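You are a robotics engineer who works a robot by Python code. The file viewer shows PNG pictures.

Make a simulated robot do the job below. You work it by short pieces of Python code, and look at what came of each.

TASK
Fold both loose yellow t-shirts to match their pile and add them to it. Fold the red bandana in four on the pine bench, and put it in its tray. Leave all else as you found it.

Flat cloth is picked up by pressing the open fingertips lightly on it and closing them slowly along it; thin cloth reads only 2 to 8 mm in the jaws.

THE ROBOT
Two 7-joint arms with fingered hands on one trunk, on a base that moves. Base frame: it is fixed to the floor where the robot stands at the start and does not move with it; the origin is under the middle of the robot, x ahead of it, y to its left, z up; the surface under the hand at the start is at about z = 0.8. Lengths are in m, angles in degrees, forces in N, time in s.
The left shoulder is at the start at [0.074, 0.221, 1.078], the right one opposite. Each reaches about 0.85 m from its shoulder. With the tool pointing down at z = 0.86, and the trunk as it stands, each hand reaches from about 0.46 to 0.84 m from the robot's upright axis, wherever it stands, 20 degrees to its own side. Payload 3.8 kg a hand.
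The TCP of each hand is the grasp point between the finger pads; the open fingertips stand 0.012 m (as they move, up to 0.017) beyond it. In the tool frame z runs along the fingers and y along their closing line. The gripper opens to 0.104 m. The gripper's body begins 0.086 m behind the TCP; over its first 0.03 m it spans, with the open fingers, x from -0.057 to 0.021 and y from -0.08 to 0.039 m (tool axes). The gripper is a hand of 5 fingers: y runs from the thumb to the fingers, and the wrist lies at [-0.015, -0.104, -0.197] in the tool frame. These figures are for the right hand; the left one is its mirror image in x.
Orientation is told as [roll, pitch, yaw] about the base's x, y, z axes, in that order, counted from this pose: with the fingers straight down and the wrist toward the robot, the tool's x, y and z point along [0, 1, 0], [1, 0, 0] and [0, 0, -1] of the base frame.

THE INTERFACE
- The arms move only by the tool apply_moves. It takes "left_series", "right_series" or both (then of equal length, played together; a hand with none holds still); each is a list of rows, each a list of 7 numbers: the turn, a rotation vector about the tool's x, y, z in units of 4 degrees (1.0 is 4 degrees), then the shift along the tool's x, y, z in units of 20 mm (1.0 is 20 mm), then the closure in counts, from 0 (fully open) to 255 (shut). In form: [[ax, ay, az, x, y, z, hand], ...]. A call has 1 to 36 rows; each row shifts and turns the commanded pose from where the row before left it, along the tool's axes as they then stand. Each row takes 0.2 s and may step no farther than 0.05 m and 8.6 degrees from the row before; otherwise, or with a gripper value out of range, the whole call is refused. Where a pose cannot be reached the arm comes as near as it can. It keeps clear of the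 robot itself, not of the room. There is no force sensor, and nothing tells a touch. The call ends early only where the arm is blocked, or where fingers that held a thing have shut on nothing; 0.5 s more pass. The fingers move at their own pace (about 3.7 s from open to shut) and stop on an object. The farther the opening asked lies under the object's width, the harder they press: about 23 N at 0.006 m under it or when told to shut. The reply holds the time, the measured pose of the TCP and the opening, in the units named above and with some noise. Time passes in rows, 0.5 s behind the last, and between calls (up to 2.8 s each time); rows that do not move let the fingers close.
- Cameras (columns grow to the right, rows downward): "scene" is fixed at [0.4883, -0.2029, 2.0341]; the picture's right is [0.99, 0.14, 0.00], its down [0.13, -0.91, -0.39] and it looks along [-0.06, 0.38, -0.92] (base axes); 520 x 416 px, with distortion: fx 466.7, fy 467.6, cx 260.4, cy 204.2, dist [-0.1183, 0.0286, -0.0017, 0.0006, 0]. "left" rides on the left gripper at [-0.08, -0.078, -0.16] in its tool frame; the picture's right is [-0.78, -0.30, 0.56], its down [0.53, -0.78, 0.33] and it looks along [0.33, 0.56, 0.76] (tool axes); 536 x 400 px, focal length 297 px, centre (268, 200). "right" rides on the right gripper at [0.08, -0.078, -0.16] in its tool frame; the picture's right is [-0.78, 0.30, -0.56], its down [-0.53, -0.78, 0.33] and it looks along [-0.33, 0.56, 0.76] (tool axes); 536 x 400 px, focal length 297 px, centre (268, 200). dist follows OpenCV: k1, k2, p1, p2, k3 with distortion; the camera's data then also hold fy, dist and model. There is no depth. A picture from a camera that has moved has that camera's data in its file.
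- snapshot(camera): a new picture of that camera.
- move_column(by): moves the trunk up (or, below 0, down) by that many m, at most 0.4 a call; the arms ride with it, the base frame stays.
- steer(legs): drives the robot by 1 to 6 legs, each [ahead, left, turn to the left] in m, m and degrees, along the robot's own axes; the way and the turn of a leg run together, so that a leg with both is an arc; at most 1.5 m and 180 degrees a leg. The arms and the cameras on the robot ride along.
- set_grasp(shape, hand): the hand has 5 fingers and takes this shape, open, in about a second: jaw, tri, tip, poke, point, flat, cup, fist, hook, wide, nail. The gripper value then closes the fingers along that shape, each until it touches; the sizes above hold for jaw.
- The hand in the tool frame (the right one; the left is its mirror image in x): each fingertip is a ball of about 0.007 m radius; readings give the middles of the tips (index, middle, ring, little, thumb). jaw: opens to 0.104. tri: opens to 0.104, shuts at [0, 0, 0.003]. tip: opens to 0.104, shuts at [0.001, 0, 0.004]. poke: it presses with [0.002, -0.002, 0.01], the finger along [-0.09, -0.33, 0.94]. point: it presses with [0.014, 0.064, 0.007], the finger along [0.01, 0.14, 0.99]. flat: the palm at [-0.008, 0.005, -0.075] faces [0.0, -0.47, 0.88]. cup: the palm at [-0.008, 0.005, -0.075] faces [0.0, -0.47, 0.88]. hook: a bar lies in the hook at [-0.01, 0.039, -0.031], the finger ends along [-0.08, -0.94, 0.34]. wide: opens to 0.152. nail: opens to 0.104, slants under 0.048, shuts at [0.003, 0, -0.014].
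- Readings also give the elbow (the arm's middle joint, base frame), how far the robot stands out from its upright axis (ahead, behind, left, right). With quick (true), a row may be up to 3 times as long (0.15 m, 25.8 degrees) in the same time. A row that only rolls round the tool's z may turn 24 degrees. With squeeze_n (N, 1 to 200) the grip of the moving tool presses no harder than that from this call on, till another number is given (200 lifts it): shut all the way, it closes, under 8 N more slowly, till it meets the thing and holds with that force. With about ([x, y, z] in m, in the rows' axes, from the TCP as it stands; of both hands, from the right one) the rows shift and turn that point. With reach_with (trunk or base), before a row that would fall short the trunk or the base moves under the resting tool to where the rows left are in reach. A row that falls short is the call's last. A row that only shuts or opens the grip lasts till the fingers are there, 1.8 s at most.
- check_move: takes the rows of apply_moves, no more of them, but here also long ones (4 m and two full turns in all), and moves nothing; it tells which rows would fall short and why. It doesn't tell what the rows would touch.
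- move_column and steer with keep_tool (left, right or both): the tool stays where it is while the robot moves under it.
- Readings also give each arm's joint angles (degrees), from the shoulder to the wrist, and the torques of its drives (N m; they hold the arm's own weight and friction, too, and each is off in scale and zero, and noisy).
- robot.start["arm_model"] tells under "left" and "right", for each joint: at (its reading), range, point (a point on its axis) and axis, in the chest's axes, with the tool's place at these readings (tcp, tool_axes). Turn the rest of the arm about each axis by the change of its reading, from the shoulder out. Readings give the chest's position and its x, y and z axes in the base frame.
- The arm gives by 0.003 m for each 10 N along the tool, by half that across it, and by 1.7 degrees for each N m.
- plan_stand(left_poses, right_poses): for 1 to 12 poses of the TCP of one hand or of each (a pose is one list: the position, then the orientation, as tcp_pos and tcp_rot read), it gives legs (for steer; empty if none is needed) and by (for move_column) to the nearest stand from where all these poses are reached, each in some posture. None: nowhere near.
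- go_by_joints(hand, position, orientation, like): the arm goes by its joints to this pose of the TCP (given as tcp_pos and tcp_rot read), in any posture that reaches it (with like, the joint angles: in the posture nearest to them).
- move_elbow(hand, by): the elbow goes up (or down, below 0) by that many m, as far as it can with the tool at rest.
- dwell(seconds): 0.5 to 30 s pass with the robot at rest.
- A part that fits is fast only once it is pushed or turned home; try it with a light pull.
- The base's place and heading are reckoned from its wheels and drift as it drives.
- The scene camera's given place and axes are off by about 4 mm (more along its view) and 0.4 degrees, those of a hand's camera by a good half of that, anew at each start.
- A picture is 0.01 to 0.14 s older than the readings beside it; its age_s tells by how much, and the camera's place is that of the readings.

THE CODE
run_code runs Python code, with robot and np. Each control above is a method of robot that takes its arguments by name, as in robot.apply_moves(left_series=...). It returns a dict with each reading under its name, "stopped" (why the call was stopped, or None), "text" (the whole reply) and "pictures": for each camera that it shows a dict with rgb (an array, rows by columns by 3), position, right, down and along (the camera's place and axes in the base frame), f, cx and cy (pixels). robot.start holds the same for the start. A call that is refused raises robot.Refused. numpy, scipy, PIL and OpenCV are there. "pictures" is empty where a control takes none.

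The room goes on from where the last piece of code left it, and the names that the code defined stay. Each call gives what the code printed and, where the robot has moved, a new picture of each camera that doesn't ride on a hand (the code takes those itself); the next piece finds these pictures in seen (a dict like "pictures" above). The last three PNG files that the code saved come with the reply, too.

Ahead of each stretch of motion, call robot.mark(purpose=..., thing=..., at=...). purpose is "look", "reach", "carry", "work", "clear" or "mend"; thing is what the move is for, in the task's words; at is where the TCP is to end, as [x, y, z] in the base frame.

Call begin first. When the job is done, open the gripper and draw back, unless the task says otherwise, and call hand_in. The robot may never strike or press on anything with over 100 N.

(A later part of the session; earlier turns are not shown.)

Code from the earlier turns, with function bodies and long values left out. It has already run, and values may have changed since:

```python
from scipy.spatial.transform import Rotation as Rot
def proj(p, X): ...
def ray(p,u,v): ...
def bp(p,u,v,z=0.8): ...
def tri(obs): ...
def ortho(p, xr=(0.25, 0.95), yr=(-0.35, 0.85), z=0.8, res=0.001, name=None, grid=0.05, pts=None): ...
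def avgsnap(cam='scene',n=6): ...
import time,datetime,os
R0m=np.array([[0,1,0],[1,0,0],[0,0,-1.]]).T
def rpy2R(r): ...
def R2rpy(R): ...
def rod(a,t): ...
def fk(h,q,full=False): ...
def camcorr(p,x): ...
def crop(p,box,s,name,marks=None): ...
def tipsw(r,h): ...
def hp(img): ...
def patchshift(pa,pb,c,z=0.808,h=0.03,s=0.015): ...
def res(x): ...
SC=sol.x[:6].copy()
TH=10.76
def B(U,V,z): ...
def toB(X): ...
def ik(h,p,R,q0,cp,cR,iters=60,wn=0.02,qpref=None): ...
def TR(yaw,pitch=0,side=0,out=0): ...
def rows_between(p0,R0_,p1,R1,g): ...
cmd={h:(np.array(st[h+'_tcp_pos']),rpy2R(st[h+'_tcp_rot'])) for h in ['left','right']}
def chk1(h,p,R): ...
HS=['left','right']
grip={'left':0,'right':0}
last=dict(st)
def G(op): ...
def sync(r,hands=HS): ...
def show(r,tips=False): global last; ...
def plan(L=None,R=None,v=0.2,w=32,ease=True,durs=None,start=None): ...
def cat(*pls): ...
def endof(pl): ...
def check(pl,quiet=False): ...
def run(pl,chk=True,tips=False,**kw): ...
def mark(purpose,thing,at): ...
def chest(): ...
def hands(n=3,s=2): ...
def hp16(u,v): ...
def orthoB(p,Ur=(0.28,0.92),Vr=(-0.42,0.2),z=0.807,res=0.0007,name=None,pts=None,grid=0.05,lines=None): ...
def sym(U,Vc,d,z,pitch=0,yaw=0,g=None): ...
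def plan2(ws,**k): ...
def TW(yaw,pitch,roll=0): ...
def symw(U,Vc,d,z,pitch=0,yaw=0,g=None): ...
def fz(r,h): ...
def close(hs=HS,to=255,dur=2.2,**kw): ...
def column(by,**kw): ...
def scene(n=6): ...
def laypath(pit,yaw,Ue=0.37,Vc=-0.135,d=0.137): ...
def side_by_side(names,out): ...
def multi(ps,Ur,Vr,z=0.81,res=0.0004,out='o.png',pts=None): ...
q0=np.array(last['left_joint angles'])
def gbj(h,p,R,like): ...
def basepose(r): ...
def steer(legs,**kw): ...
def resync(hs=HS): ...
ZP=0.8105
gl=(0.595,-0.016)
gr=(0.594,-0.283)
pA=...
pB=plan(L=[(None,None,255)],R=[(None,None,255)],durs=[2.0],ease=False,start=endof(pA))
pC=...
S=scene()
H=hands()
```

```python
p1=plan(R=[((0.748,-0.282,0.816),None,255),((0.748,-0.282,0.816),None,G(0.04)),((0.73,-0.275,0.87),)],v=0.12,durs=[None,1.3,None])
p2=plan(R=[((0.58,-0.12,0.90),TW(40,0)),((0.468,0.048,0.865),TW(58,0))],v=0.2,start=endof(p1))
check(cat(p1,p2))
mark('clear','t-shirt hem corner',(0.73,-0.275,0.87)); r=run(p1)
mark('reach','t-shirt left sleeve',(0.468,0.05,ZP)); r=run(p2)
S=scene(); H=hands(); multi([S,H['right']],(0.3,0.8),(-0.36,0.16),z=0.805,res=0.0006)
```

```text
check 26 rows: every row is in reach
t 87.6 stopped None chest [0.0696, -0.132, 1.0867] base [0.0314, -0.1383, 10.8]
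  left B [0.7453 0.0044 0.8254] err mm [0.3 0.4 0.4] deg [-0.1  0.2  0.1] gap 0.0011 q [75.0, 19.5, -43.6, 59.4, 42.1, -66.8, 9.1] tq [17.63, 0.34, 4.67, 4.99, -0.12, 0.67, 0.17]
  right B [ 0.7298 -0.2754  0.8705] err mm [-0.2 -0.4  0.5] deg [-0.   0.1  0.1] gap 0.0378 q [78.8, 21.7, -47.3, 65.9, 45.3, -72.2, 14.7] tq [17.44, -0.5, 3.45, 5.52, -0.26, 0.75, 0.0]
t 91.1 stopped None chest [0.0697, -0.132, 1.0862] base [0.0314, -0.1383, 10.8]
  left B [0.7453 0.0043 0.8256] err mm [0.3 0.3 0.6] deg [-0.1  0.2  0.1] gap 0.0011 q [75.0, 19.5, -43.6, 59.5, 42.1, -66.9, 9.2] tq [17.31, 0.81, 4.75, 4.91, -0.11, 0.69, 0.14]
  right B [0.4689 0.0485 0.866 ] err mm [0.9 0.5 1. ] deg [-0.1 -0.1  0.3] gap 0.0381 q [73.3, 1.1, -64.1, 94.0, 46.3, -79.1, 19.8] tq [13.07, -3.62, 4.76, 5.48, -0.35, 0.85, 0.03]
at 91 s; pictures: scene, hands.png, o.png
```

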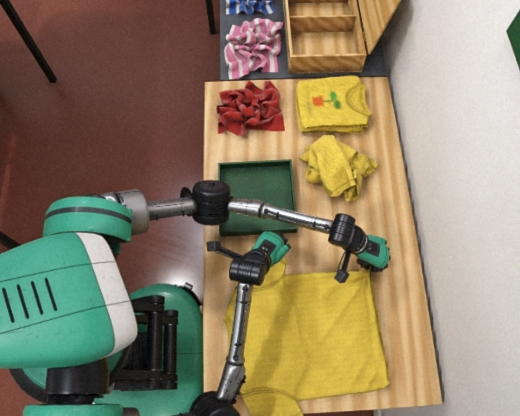

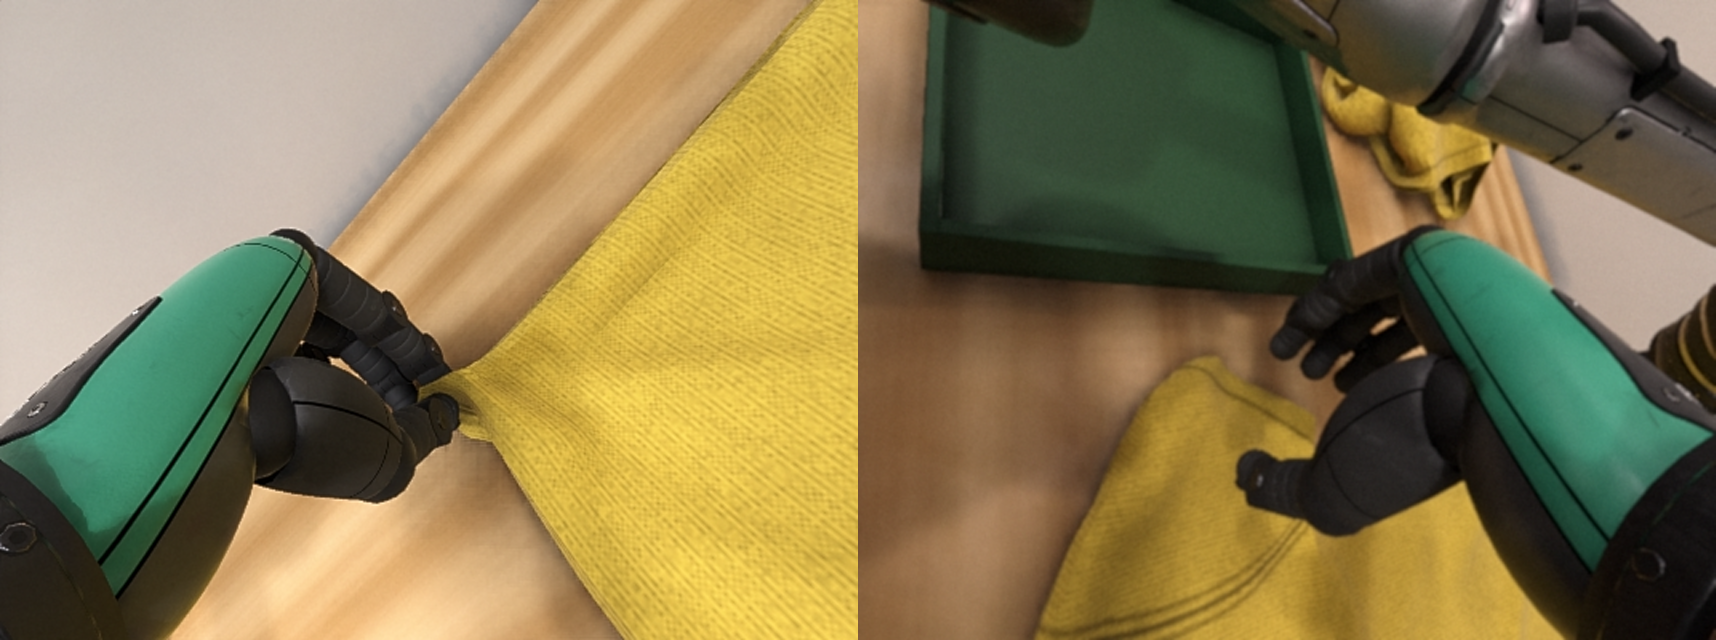

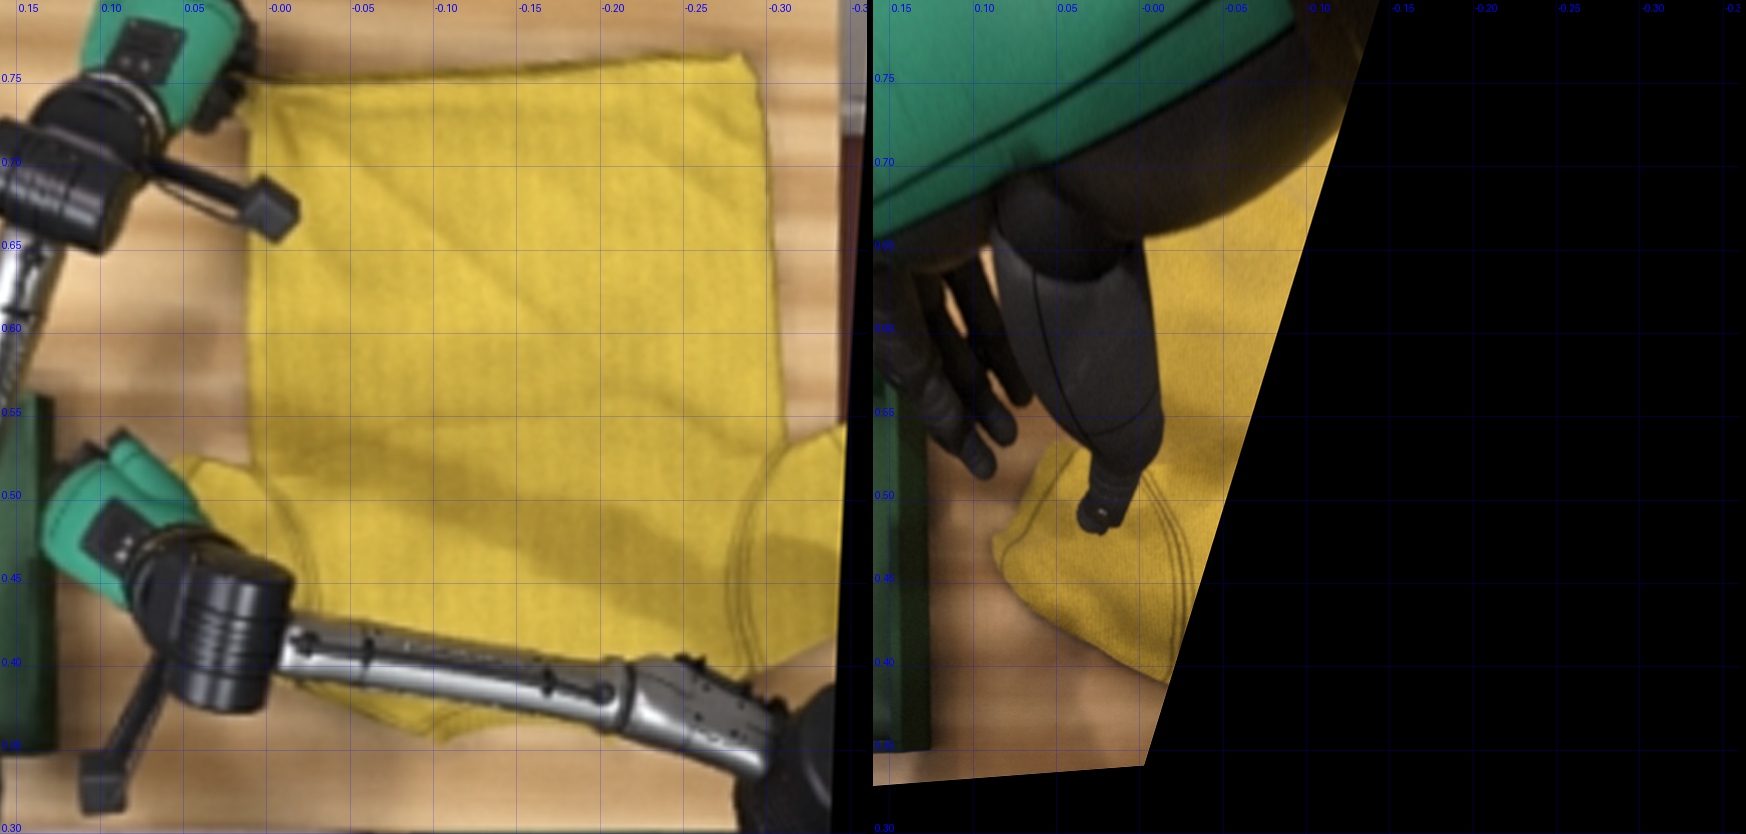

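```python
def armpts(h,q):
    cp_,cR_=chest(); p,R,pts,axs=fk(h,q,True); return np.round(toB(cp_+pts[[1,3,5]]@cR_.T),3)
for h in HS: print(armpts(h,last[h+'_joint angles']))
gr=(0.470,0.048)
pA=plan(R=[((*gr,ZP),)],L=[(None,)],v=0.08)
pB=plan(L=[(None,)],R=[(None,None,255)],durs=[2.0],ease=False,start=endof(pA))
pC=plan(L=[((0.745,0.018,0.84),),((0.745,0.042,0.84),)],R=[((0.466,0.072,0.86),TW(58,0)),((0.463,0.108,0.865),TW(58,0))],v=0.08,start=endof(pB))
pD=plan(L=[((0.745,0.015,0.865),),((0.745,-0.03,0.865),),((0.745,-0.062,0.828),)],R=[((0.47,0.05,0.91),TW(65,10)),((0.475,-0.05,0.91),TW(75,25)),((0.48,-0.12,0.832),TW(85,40))],v=0.12,start=endof(pC))
check(cat(pA,pB,pC)); check(cat(pA,pB,pC,pD))
```

```text
[[0.083 0.078 1.078]
 [0.343 0.156 0.965]
 [0.647 0.045 1.022]]
[[ 0.082 -0.364  1.078]
 [ 0.343 -0.344  0.944]
 [ 0.425 -0.048  1.063]]
check 25 rows: every row is in reach
check 40 rows: every row is in reach
at 91 s; pictures: scene
```

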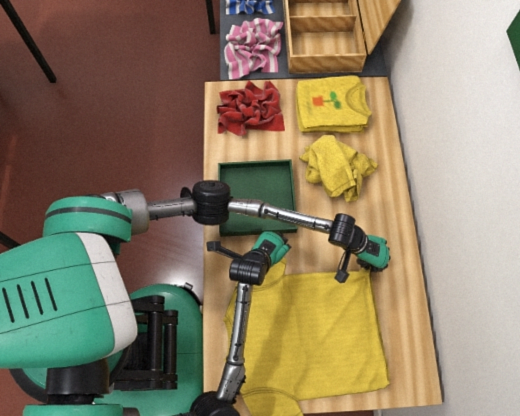

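```python
r=robot.move_elbow(hand='left',by=0.10); show(r); print(armpts('left',last['left_joint angles']))
r=run(cat(pA,pB),tips=True)
mark('work','t-shirt (fold left side)',(0.48,-0.12,0.83))
r=run(pC,tips=True)
for h in HS: print(armpts(h,last[h+'_joint angles']))
S=scene(); H=hands(); orthoB(S,(0.22,0.85),name='o.png',z=0.803)
```

```text
t 92.8 stopped None chest [0.0695, -0.1319, 1.0865] base [0.0314, -0.1383, 10.8]
  left B [0.7449 0.0046 0.8244] err mm [-0.1  0.6 -0.6] deg [ 0.1  0.3 -0. ] gap 0.0011 q [100.6, 28.1, -96.4, 59.3, 78.5, -47.6, 22.3] tq [17.33, -0.09, 6.83, -0.14, -0.3, 0.54, 0.13]
  right B [0.4691 0.0485 0.8661] err mm [1.1 0.5 1.1] deg [-0.1 -0.   0.3] gap 0.0381 q [73.2, 1.2, -64.1, 94.0, 46.3, -79.0, 19.8] tq [13.52, -3.66, 4.55, 5.4, -0.32, 0.72, 0.02]
[[0.083 0.078 1.078]
 [0.354 0.189 1.064]
 [0.648 0.045 1.023]]
t 96.6 stopped None chest [0.0692, -0.1322, 1.0866] base [0.0314, -0.1383, 10.8]
  left B [0.7448 0.0043 0.8247] err mm [-0.2  0.3 -0.3] deg [0.1 0.3 0.1] gap 0.0004 q [100.5, 28.0, -96.2, 59.2, 78.4, -47.7, 22.2] tq [17.89, -0.13, 6.67, -0.11, -0.19, 0.65, 0.17]
     tips [[-0.0056, 0.0098, 0.0053], [0.0124, 0.0042, 0.003], [0.0269, 0.0021, 0.001], [0.0425, 0.0039, -0.0125], [-0.0025, -0.002, 0.0]]
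  right B [0.4711 0.0492 0.8126] err mm [1.1 1.2 2.1] deg [-0.2 -0.   0.3] gap 0.0099 q [69.3, 2.8, -68.1, 92.2, 43.3, -72.6, 19.1] tq [12.23, -3.42, 3.38, 4.59, -0.34, 0.41, -0.02]
     tips [[0.0045, 0.0108, 0.003], [-0.0099, 0.0113, 0.0036], [-0.028, 0.0077, 0.0007], [-0.0434, 0.0098, -0.0123], [0.0008, -0.004, -0.0003]]
t 99.1 stopped None chest [0.0696, -0.1319, 1.0865] base [0.0314, -0.1383, 10.8]
  left B [0.7446 0.0425 0.8398] err mm [-0.4  0.5 -0.2] deg [0.1 0.3 0.1] gap 0.0002 q [101.3, 32.6, -94.6, 60.5, 80.9, -48.8, 17.3] tq [17.13, -0.53, 6.89, -0.27, -0.16, 0.73, 0.17]
     tips [[-0.0056, 0.0098, 0.0053], [0.0124, 0.0042, 0.003], [0.0269, 0.0021, 0.001], [0.0425, 0.0039, -0.0125], [-0.0025, -0.002, 0.0]]
  right B [0.4646 0.1088 0.8662] err mm [1.6 0.8 1.2] deg [ 0.  -0.1  0.3] gap 0.0064 q [84.8, -6.4, -74.9, 82.1, 53.1, -70.2, 26.6] tq [13.26, -3.1, 5.5, 4.44, -0.39, 0.87, 0.02]
     tips [[0.0069, 0.0114, 0.0038], [-0.0105, 0.0095, 0.0033], [-0.0277, 0.006, 0.0012], [-0.0426, 0.0071, -0.0111], [0.0, -0.0033, 0.0005]]
[[0.083 0.078 1.078]
 [0.345 0.21  1.068]
 [0.647 0.083 1.038]]
[[ 0.082 -0.364  1.078]
 [ 0.357 -0.304  0.996]
 [ 0.422  0.012  1.063]]
at 99 s; pictures: scene, hands.png, o.png
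```

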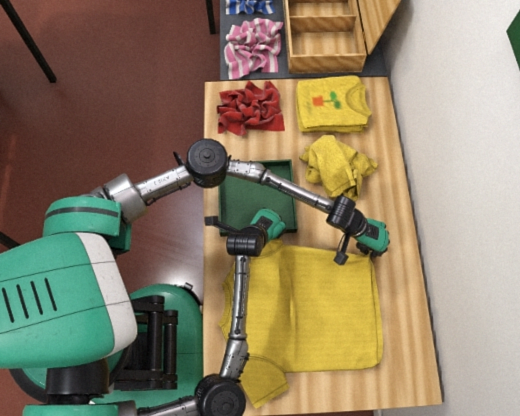

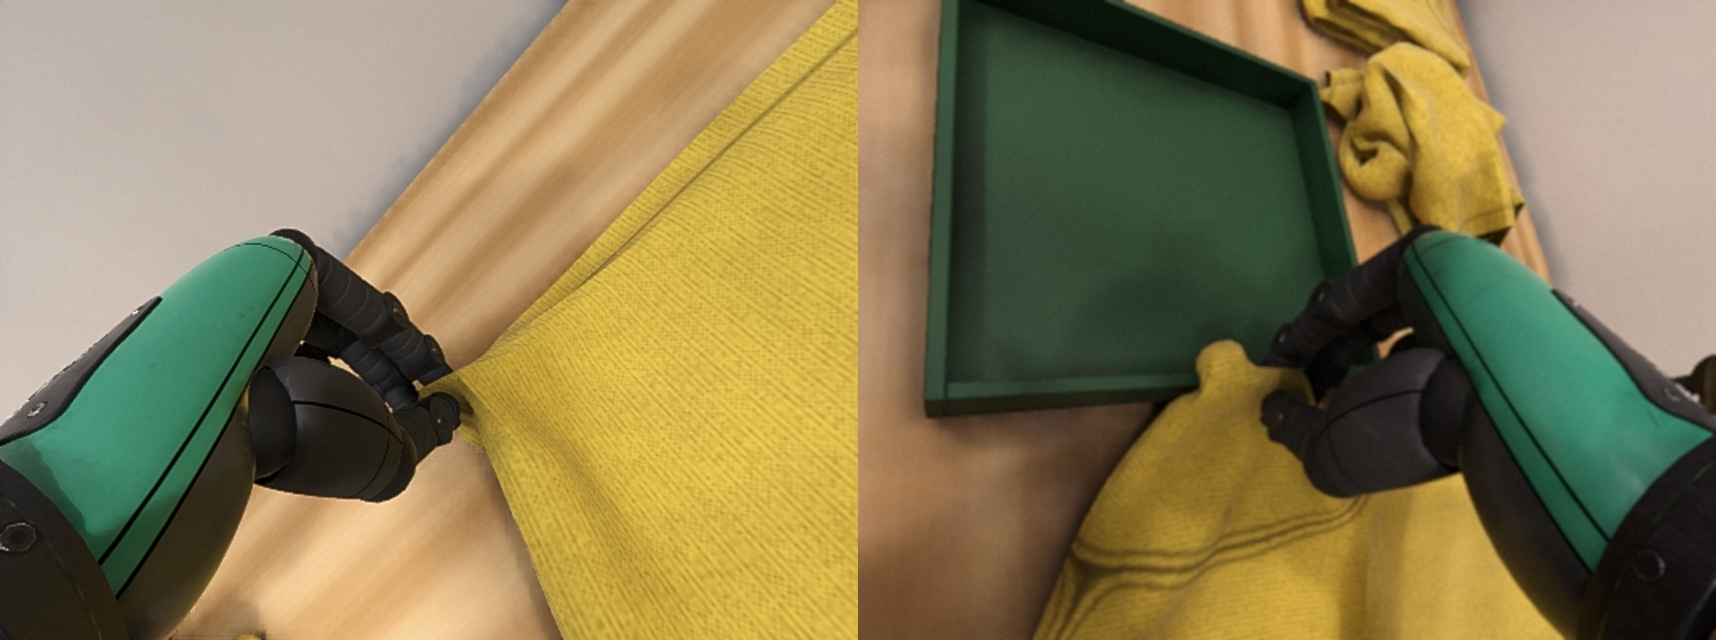

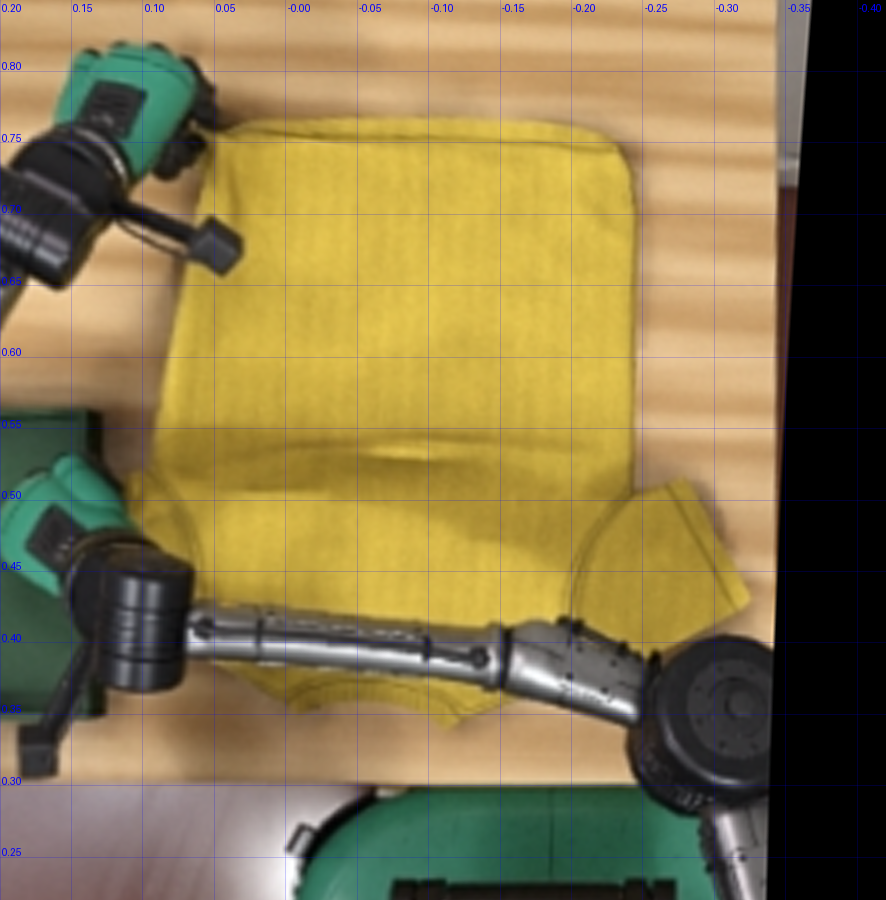

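```python
pD=plan(L=[((0.745,0.025,0.852),),((0.745,-0.005,0.85),),((0.745,-0.03,0.826),)],R=[((0.463,0.05,0.89),TW(65,10)),((0.463,-0.025,0.88),TW(75,25)),((0.463,-0.078,0.83),TW(80,40))],v=0.1)
r=run(pD,tips=True)
S=scene(); H=hands(); orthoB(S,(0.22,0.85),name='o.png',z=0.807)
```

```text
t 102.4 stopped None chest [0.0695, -0.132, 1.0867] base [0.0314, -0.1383, 10.8]
  left B [ 0.7452 -0.0301  0.8259] err mm [ 0.2 -0.1 -0.1] deg [ 0.1  0.4 -0. ] gap 0.0002 q [100.7, 23.8, -96.5, 57.8, 76.7, -48.5, 25.7] tq [17.74, 0.02, 6.5, -0.24, -0.24, 0.67, 0.16]
     tips [[-0.0056, 0.0098, 0.0053], [0.0124, 0.0042, 0.003], [0.0269, 0.0021, 0.001], [0.0425, 0.0039, -0.0125], [-0.0025, -0.002, 0.0]]
  right B [ 0.4642 -0.0773  0.8307] err mm [1.2 0.7 0.7] deg [-0.  -0.1  0.2] gap 0.0037 q [51.0, 42.1, -58.3, 110.3, 106.5, -29.8, -54.6] tq [11.51, 0.42, 4.74, 5.71, 0.46, 0.76, 0.04]
     tips [[0.0055, 0.0134, 0.0041], [-0.0119, 0.0084, 0.0042], [-0.0275, 0.0046, -0.0005], [-0.0421, 0.0059, -0.0113], [0.0002, -0.0022, 0.0001]]
at 103 s; pictures: scene, hands.png, o.png
```

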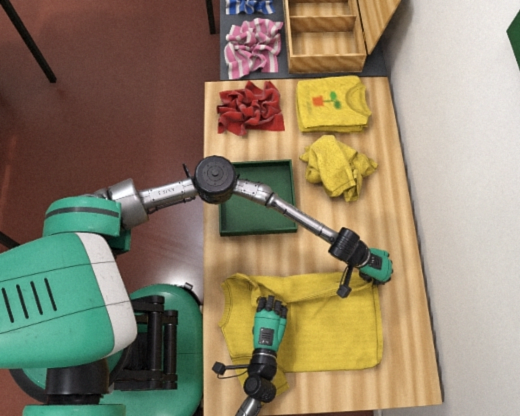

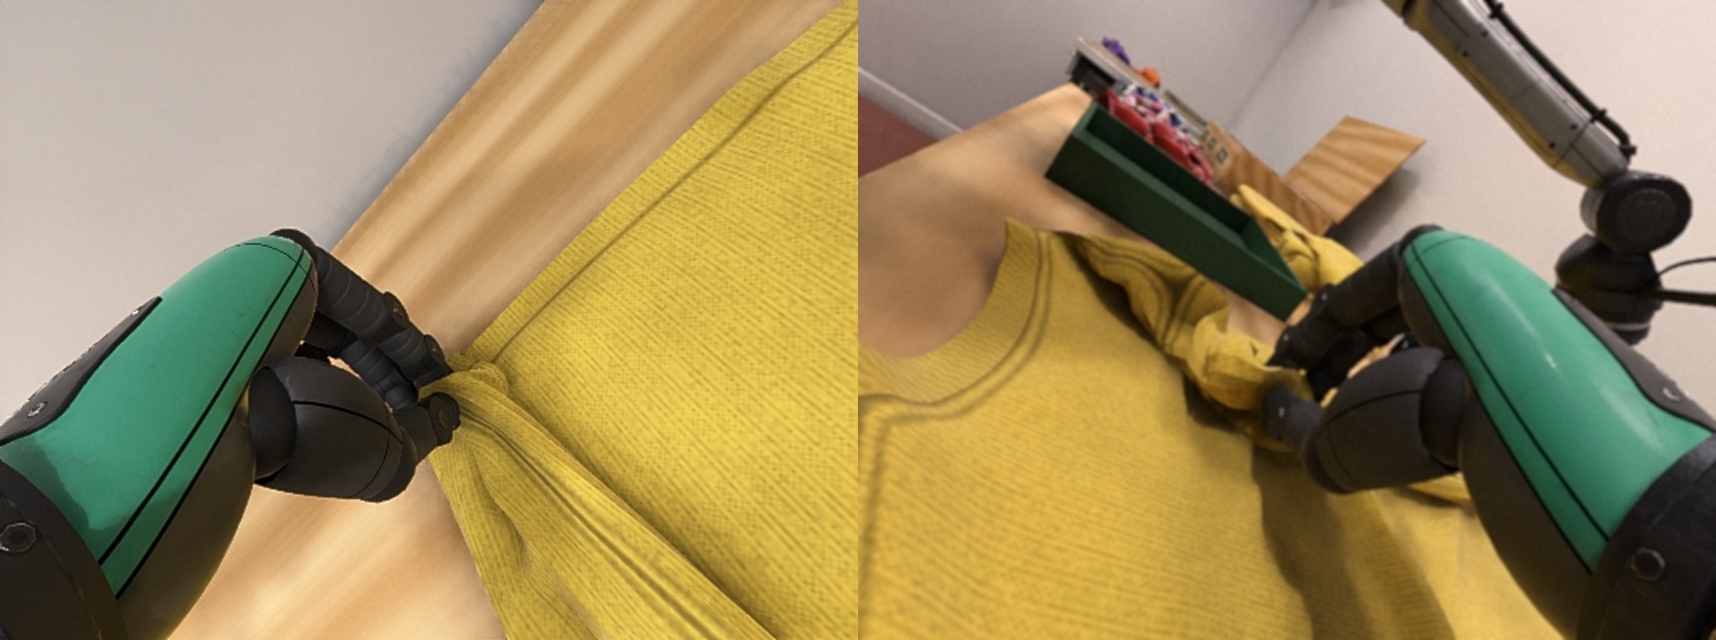

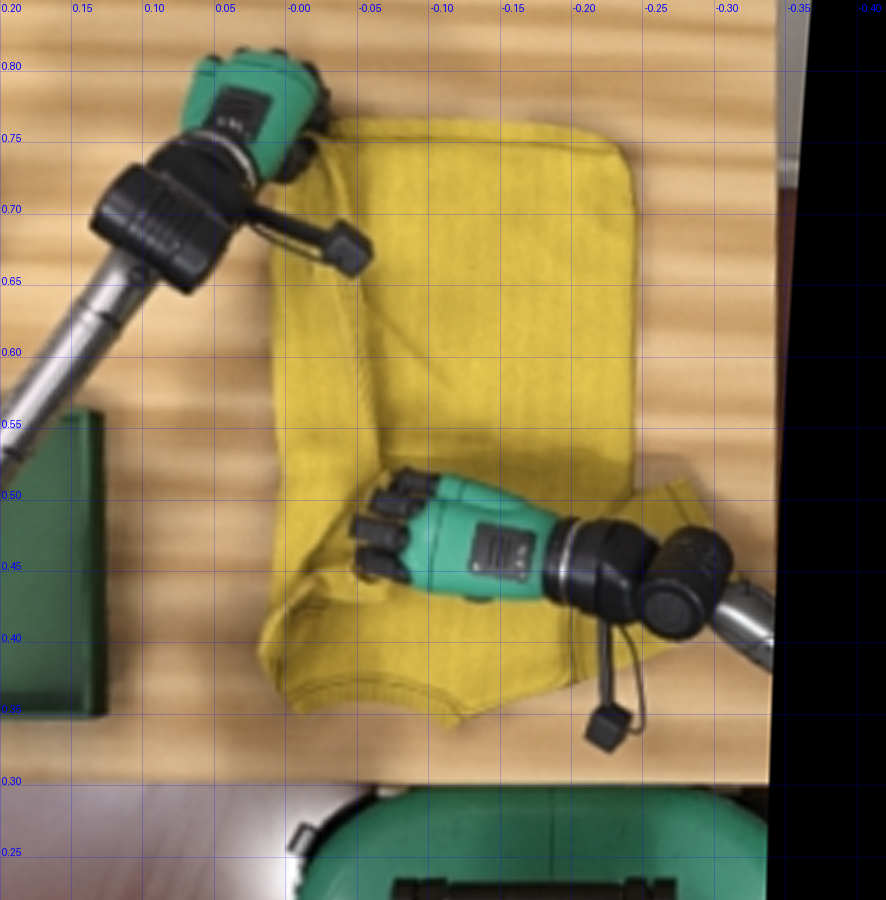

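```python
p1=plan(L=[((0.745,-0.028,0.820),None,G(0.036)),((0.73,-0.03,0.89),None,G(0.04))],R=[((0.463,-0.08,0.833),None,G(0.03)),((0.49,-0.12,0.895),TW(65,20),G(0.04))],v=0.12,durs=[1.2,None])
p2=plan(L=[((0.60,-0.03,0.92),TW(-35,0)),((0.50,-0.10,0.91),TW(-55,0))],R=[((0.60,-0.22,0.91),TW(35,5)),((0.722,-0.222,0.86),TW(15,0))],v=0.2,start=endof(p1))
check(cat(p1,p2))
mark('clear','t-shirt left side',(0.49,-0.12,0.895)); r=run(p1)
mark('reach','t-shirt right hem corner and sleeve',(0.722,-0.222,ZP)); r=run(p2)
for h in HS: print(armpts(h,last[h+'_joint angles']))
S=scene(); H=hands(); multi([S,H['right']],(0.3,0.8),(-0.36,0.1),z=0.805,res=0.0006)
```

```text
check 25 rows: every row is in reach
t 106.8 stopped None chest [0.0701, -0.1322, 1.0855] base [0.0314, -0.1383, 10.8]
  left B [ 0.7297 -0.0292  0.8898] err mm [-0.3  0.8 -0.2] deg [0.1 0.4 0.1] gap 0.0394 q [107.2, 27.9, -95.5, 65.8, 78.0, -55.0, 28.1] tq [17.04, -0.83, 7.06, -0.53, -0.19, 0.57, 0.13]
  right B [ 0.4907 -0.1199  0.8957] err mm [0.7 0.1 0.7] deg [-0.2  0.   0.2] gap 0.0387 q [75.8, 47.7, -66.3, 119.8, 73.5, -44.0, 2.7] tq [12.14, -0.14, 5.73, 2.95, -0.01, 1.06, -0.02]
t 109.7 stopped None chest [0.0693, -0.1324, 1.0867] base [0.0314, -0.1383, 10.8]
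  left B [ 0.4995 -0.0994  0.9093] err mm [-0.5  0.6 -0.7] deg [-0.   0.1  0.2] gap 0.0394 q [109.4, 50.2, -92.3, 116.2, 86.7, -54.4, 13.6] tq [12.12, -0.19, 8.01, -0.59, -0.06, 0.76, 0.12]
  right B [ 0.7226 -0.223   0.86  ] err mm [ 0.6 -1.   0. ] deg [-0.2  0.2  0.3] gap 0.0387 q [90.0, 23.0, -71.6, 66.0, 57.2, -63.6, 28.2] tq [17.44, -0.99, 4.83, 3.35, -0.48, 0.83, -0.03]
[[ 0.083  0.078  1.078]
 [ 0.292  0.283  1.101]
 [ 0.451 -0.005  1.107]]
[[ 0.082 -0.364  1.078]
 [ 0.356 -0.453  1.025]
 [ 0.625 -0.266  1.057]]
at 110 s; pictures: scene, hands.png, o.png
```

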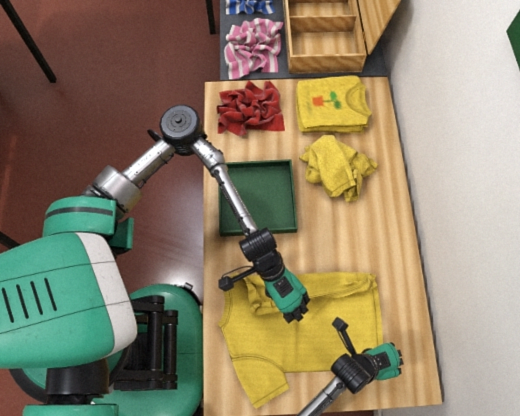

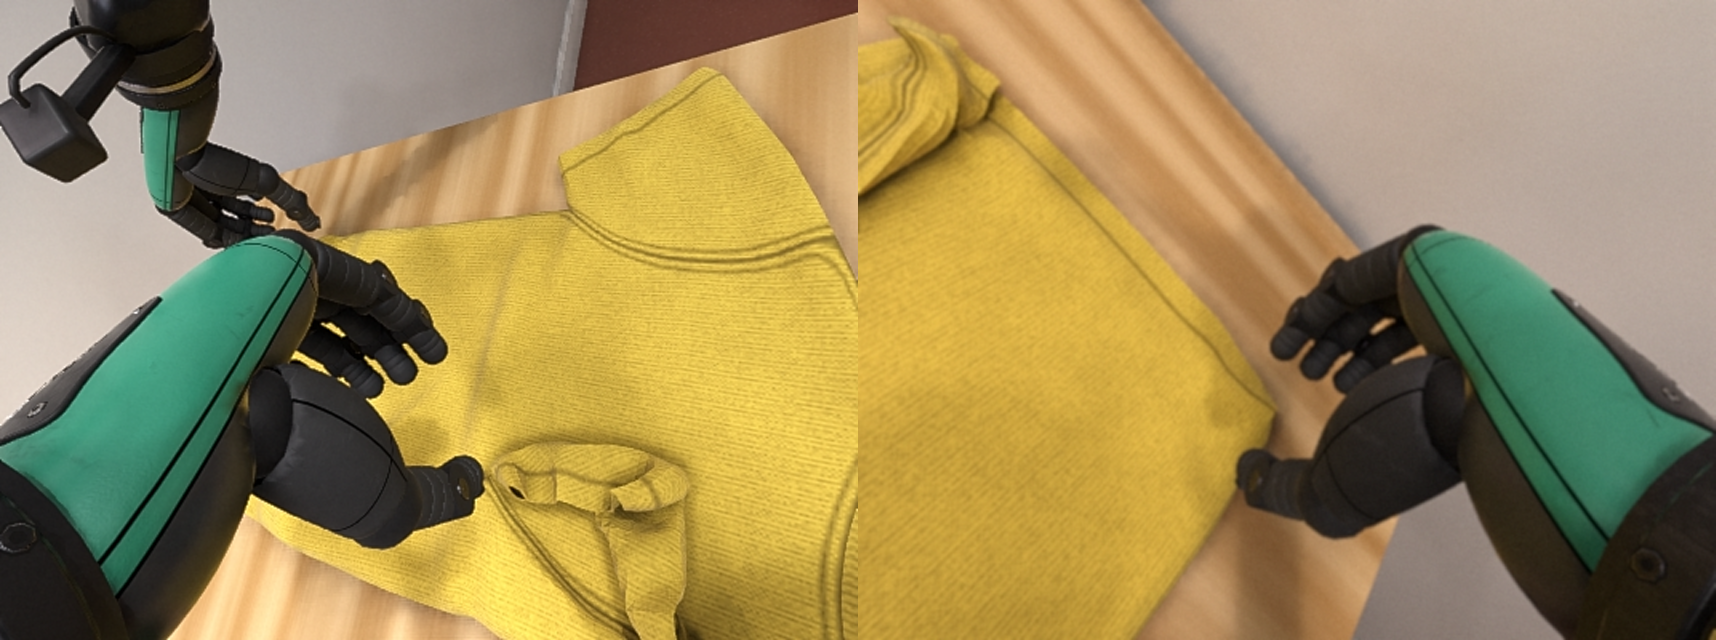

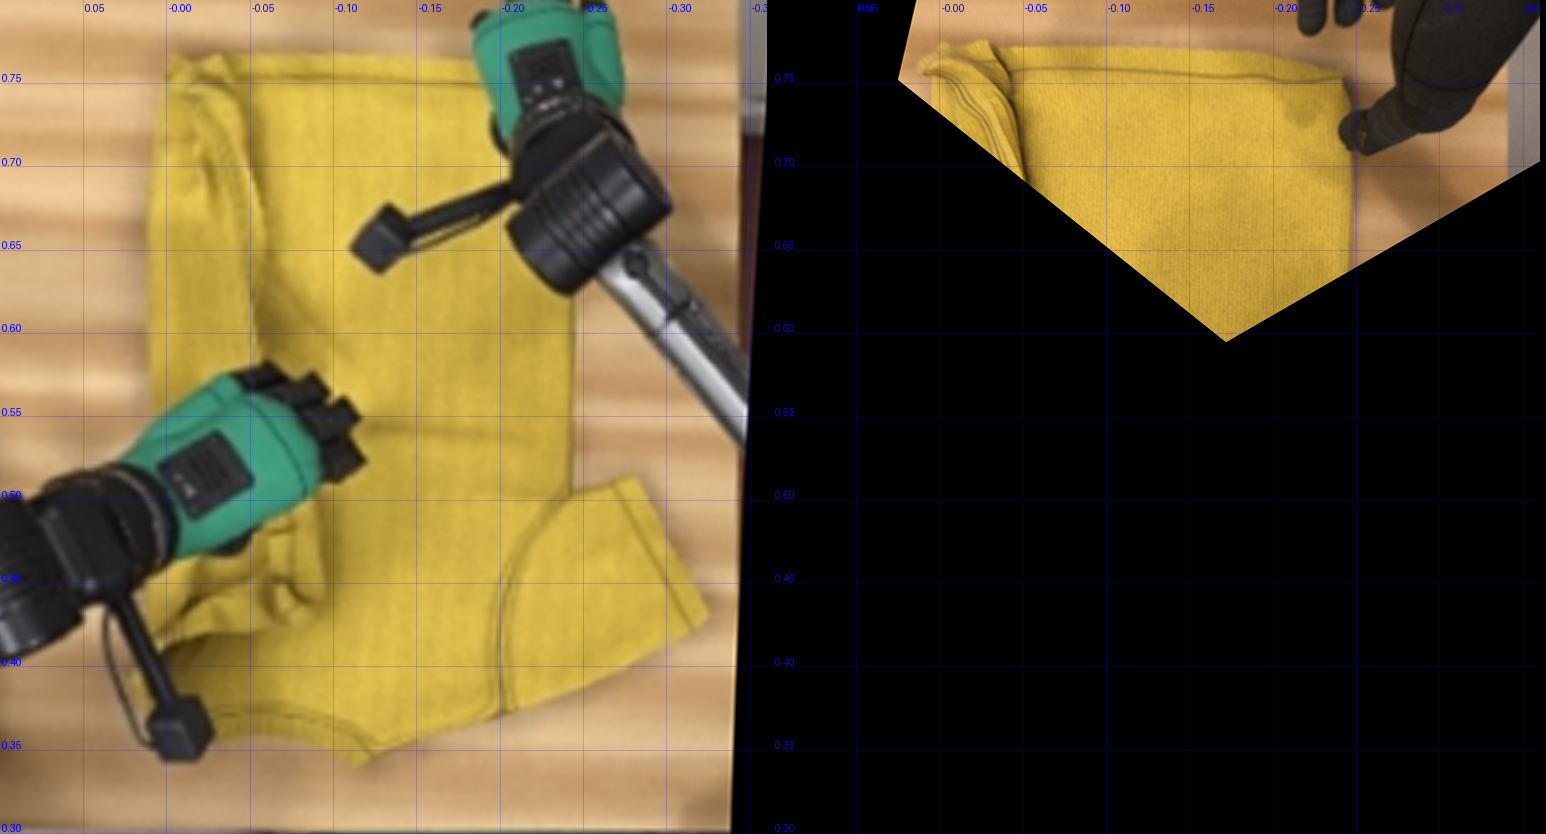

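```python
multi([S,H['left']],(0.35,0.57),(-0.17,0.05),z=0.815,res=0.0003)
crop(H['left'],(280,250,470,400),7,'c.png')
```

```text
at 110 s; pictures: o.png, c.png
```

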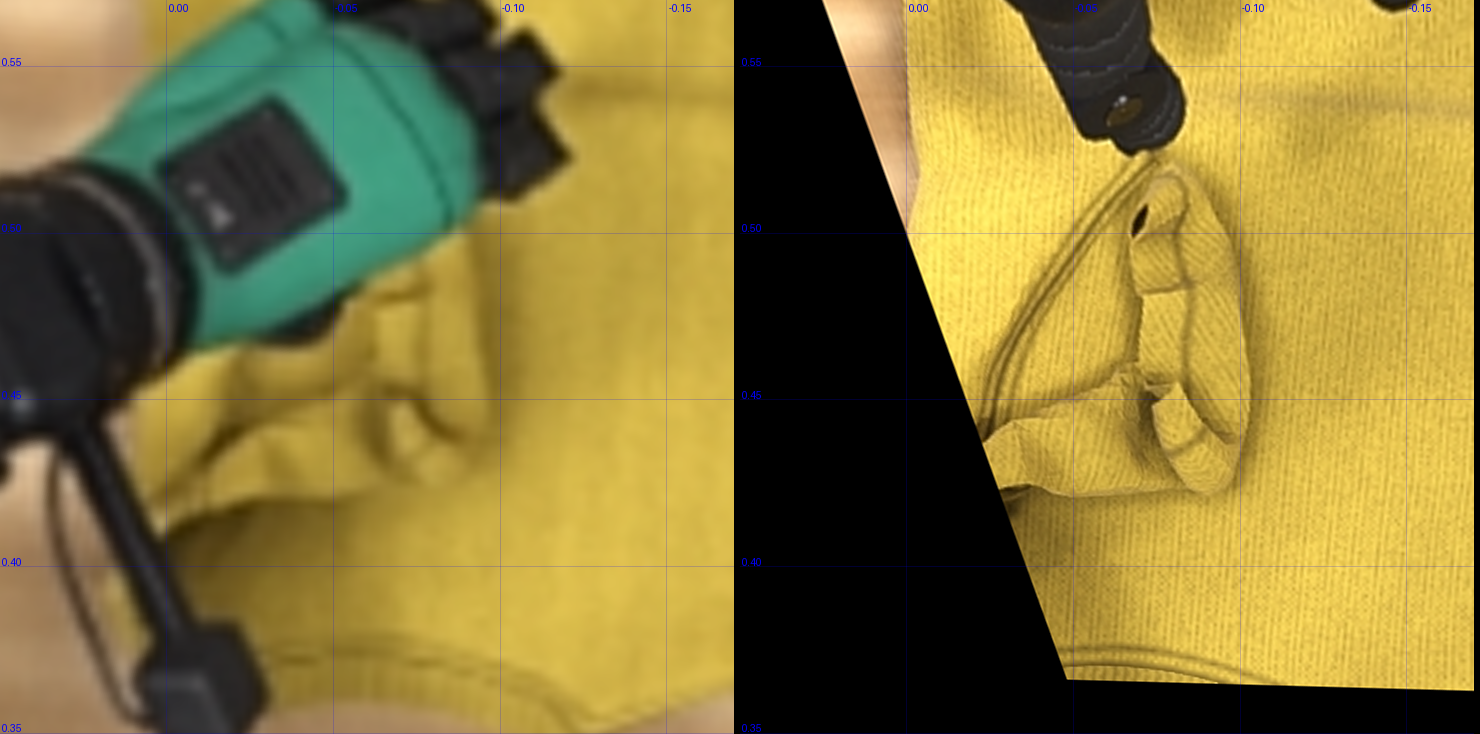

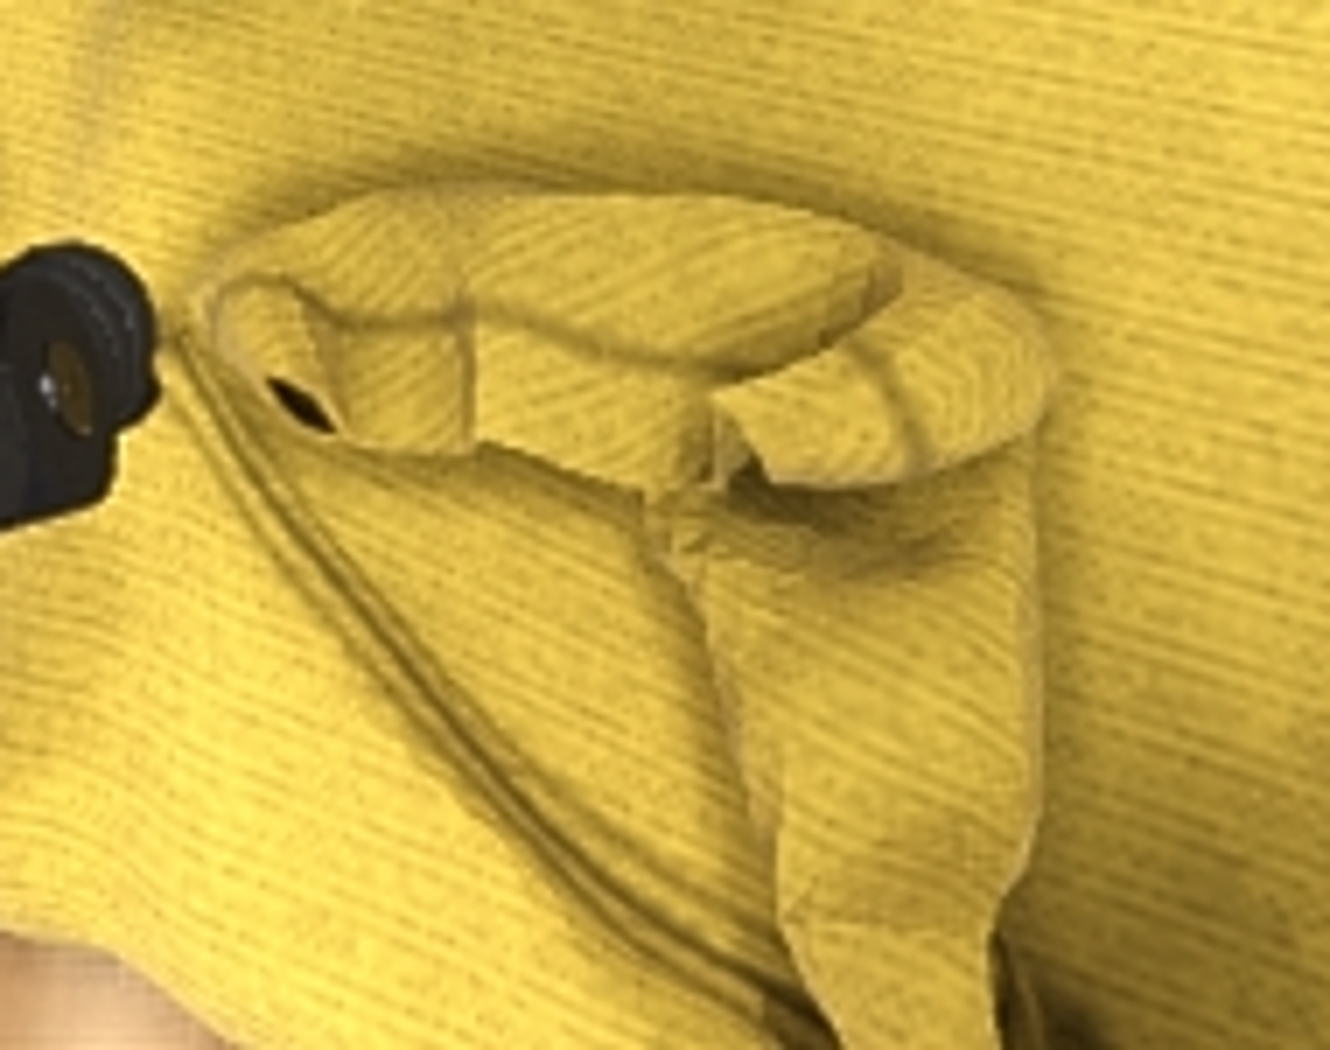

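```python
DR=np.array([0.003,-0.006,0.0])   # told frame minus scene frame, bench axes
def scene(n=6):
    p=camcorr(avgsnap('scene',n),SC); p['position']=p['position']+B(*DR); return p
gl=(0.4415,-0.294); gr=(0.730,-0.229)
pA=plan(L=[((0.455,-0.24,0.885),TW(-60,0),G(0.034)),((*gl,0.85),),((*gl,ZP),)],R=[((0.728,-0.227,0.85),None,G(0.034)),((*gr,0.835),),((*gr,ZP),)],v=0.15,durs=[None,None,0.6])
pB=plan(L=[(None,None,255)],R=[(None,None,255)],durs=[1.9],ease=False,start=endof(pA))
pD=plan(R=[((0.732,-0.21,0.848),),((0.733,-0.17,0.855),),((0.734,-0.14,0.828),)],L=[((0.44,-0.25,0.875),TW(-62,8)),((0.44,-0.16,0.90),TW(-70,22)),((0.44,-0.09,0.85),TW(-80,40))],v=0.1,start=endof(pB))
check(cat(pA,pB,pD))
r=run(cat(pA,pB),tips=True)
for h in HS: print(armpts(h,last[h+'_joint angles']))
H=hands(); os.replace('hands.png','hands_a.png')
mark('work','t-shirt (fold right side)',(0.44,-0.07,0.84))
r=run(pD,tips=True)
S=scene(); H=hands(); orthoB(S,(0.22,0.85),name='o.png',z=0.807)
```

```text
check 39 rows: every row is in reach
t 115.2 stopped None chest [0.0685, -0.1321, 1.0868] base [0.0314, -0.1383, 10.8]
  left B [ 0.4413 -0.2934  0.8123] err mm [-0.2  0.6  1.8] deg [-0.4  0.1  0.2] gap 0.0059 q [101.9, 15.6, -100.4, 104.9, 62.7, -49.0, 40.4] tq [10.99, -0.69, 4.54, 0.98, 0.24, -0.07, 0.08]
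     tips [[-0.006, 0.01, 0.0034], [0.0107, 0.0088, 0.0029], [0.0285, 0.006, -0.0005], [0.0425, 0.0077, -0.0119], [0.0, -0.004, -0.0001]]
  right B [ 0.7296 -0.2288  0.8123] err mm [-0.4  0.2  1.8] deg [-0.4  0.2  0.2] gap 0.0064 q [86.0, 21.8, -72.2, 61.8, 55.4, -58.0, 26.5] tq [16.56, 0.02, 3.63, 3.3, -0.39, 0.41, -0.03]
     tips [[0.0047, 0.011, 0.0023], [-0.0103, 0.0098, 0.0045], [-0.0266, 0.0057, 0.0001], [-0.0423, 0.008, -0.0115], [0.0014, -0.004, 0.0005]]
[[ 0.082  0.078  1.078]
 [ 0.371  0.128  1.068]
 [ 0.401 -0.194  1.009]]
[[ 0.081 -0.364  1.078]
 [ 0.353 -0.447  1.005]
 [ 0.632 -0.272  1.009]]
t 119.1 stopped None chest [0.0697, -0.1322, 1.0866] base [0.0314, -0.1383, 10.8]
  left B [ 0.4399 -0.0889  0.8484] err mm [-0.1  1.1 -1.6] deg [ 0.4 -0.1  0.2] gap 0.0022 q [62.9, 69.5, -71.3, 118.9, 149.6, -30.5, -87.3] tq [9.84, 3.67, 6.72, 2.81, 0.49, -0.19, 0.22]
     tips [[-0.0076, 0.0105, 0.0044], [0.0116, 0.0085, 0.0043], [0.0283, 0.0023, 0.0012], [0.0431, 0.0042, -0.0122], [-0.0006, -0.0016, -0.0005]]
  right B [ 0.7349 -0.1403  0.8286] err mm [ 0.9 -0.3  0.6] deg [-0.3  0.2  0.2] gap 0.0013 q [90.0, 7.6, -74.1, 50.6, 53.5, -59.3, 30.4] tq [18.12, -0.63, 3.47, 3.82, -0.5, 0.75, 0.02]
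     tips [[0.0026, 0.011, 0.0033], [-0.0122, 0.006, 0.0038], [-0.0266, 0.0023, 0.0], [-0.0421, 0.0035, -0.0122], [0.002, -0.0032, 0.001]]
at 120 s; pictures: scene, hands_a.png, hands.png, o.png
```

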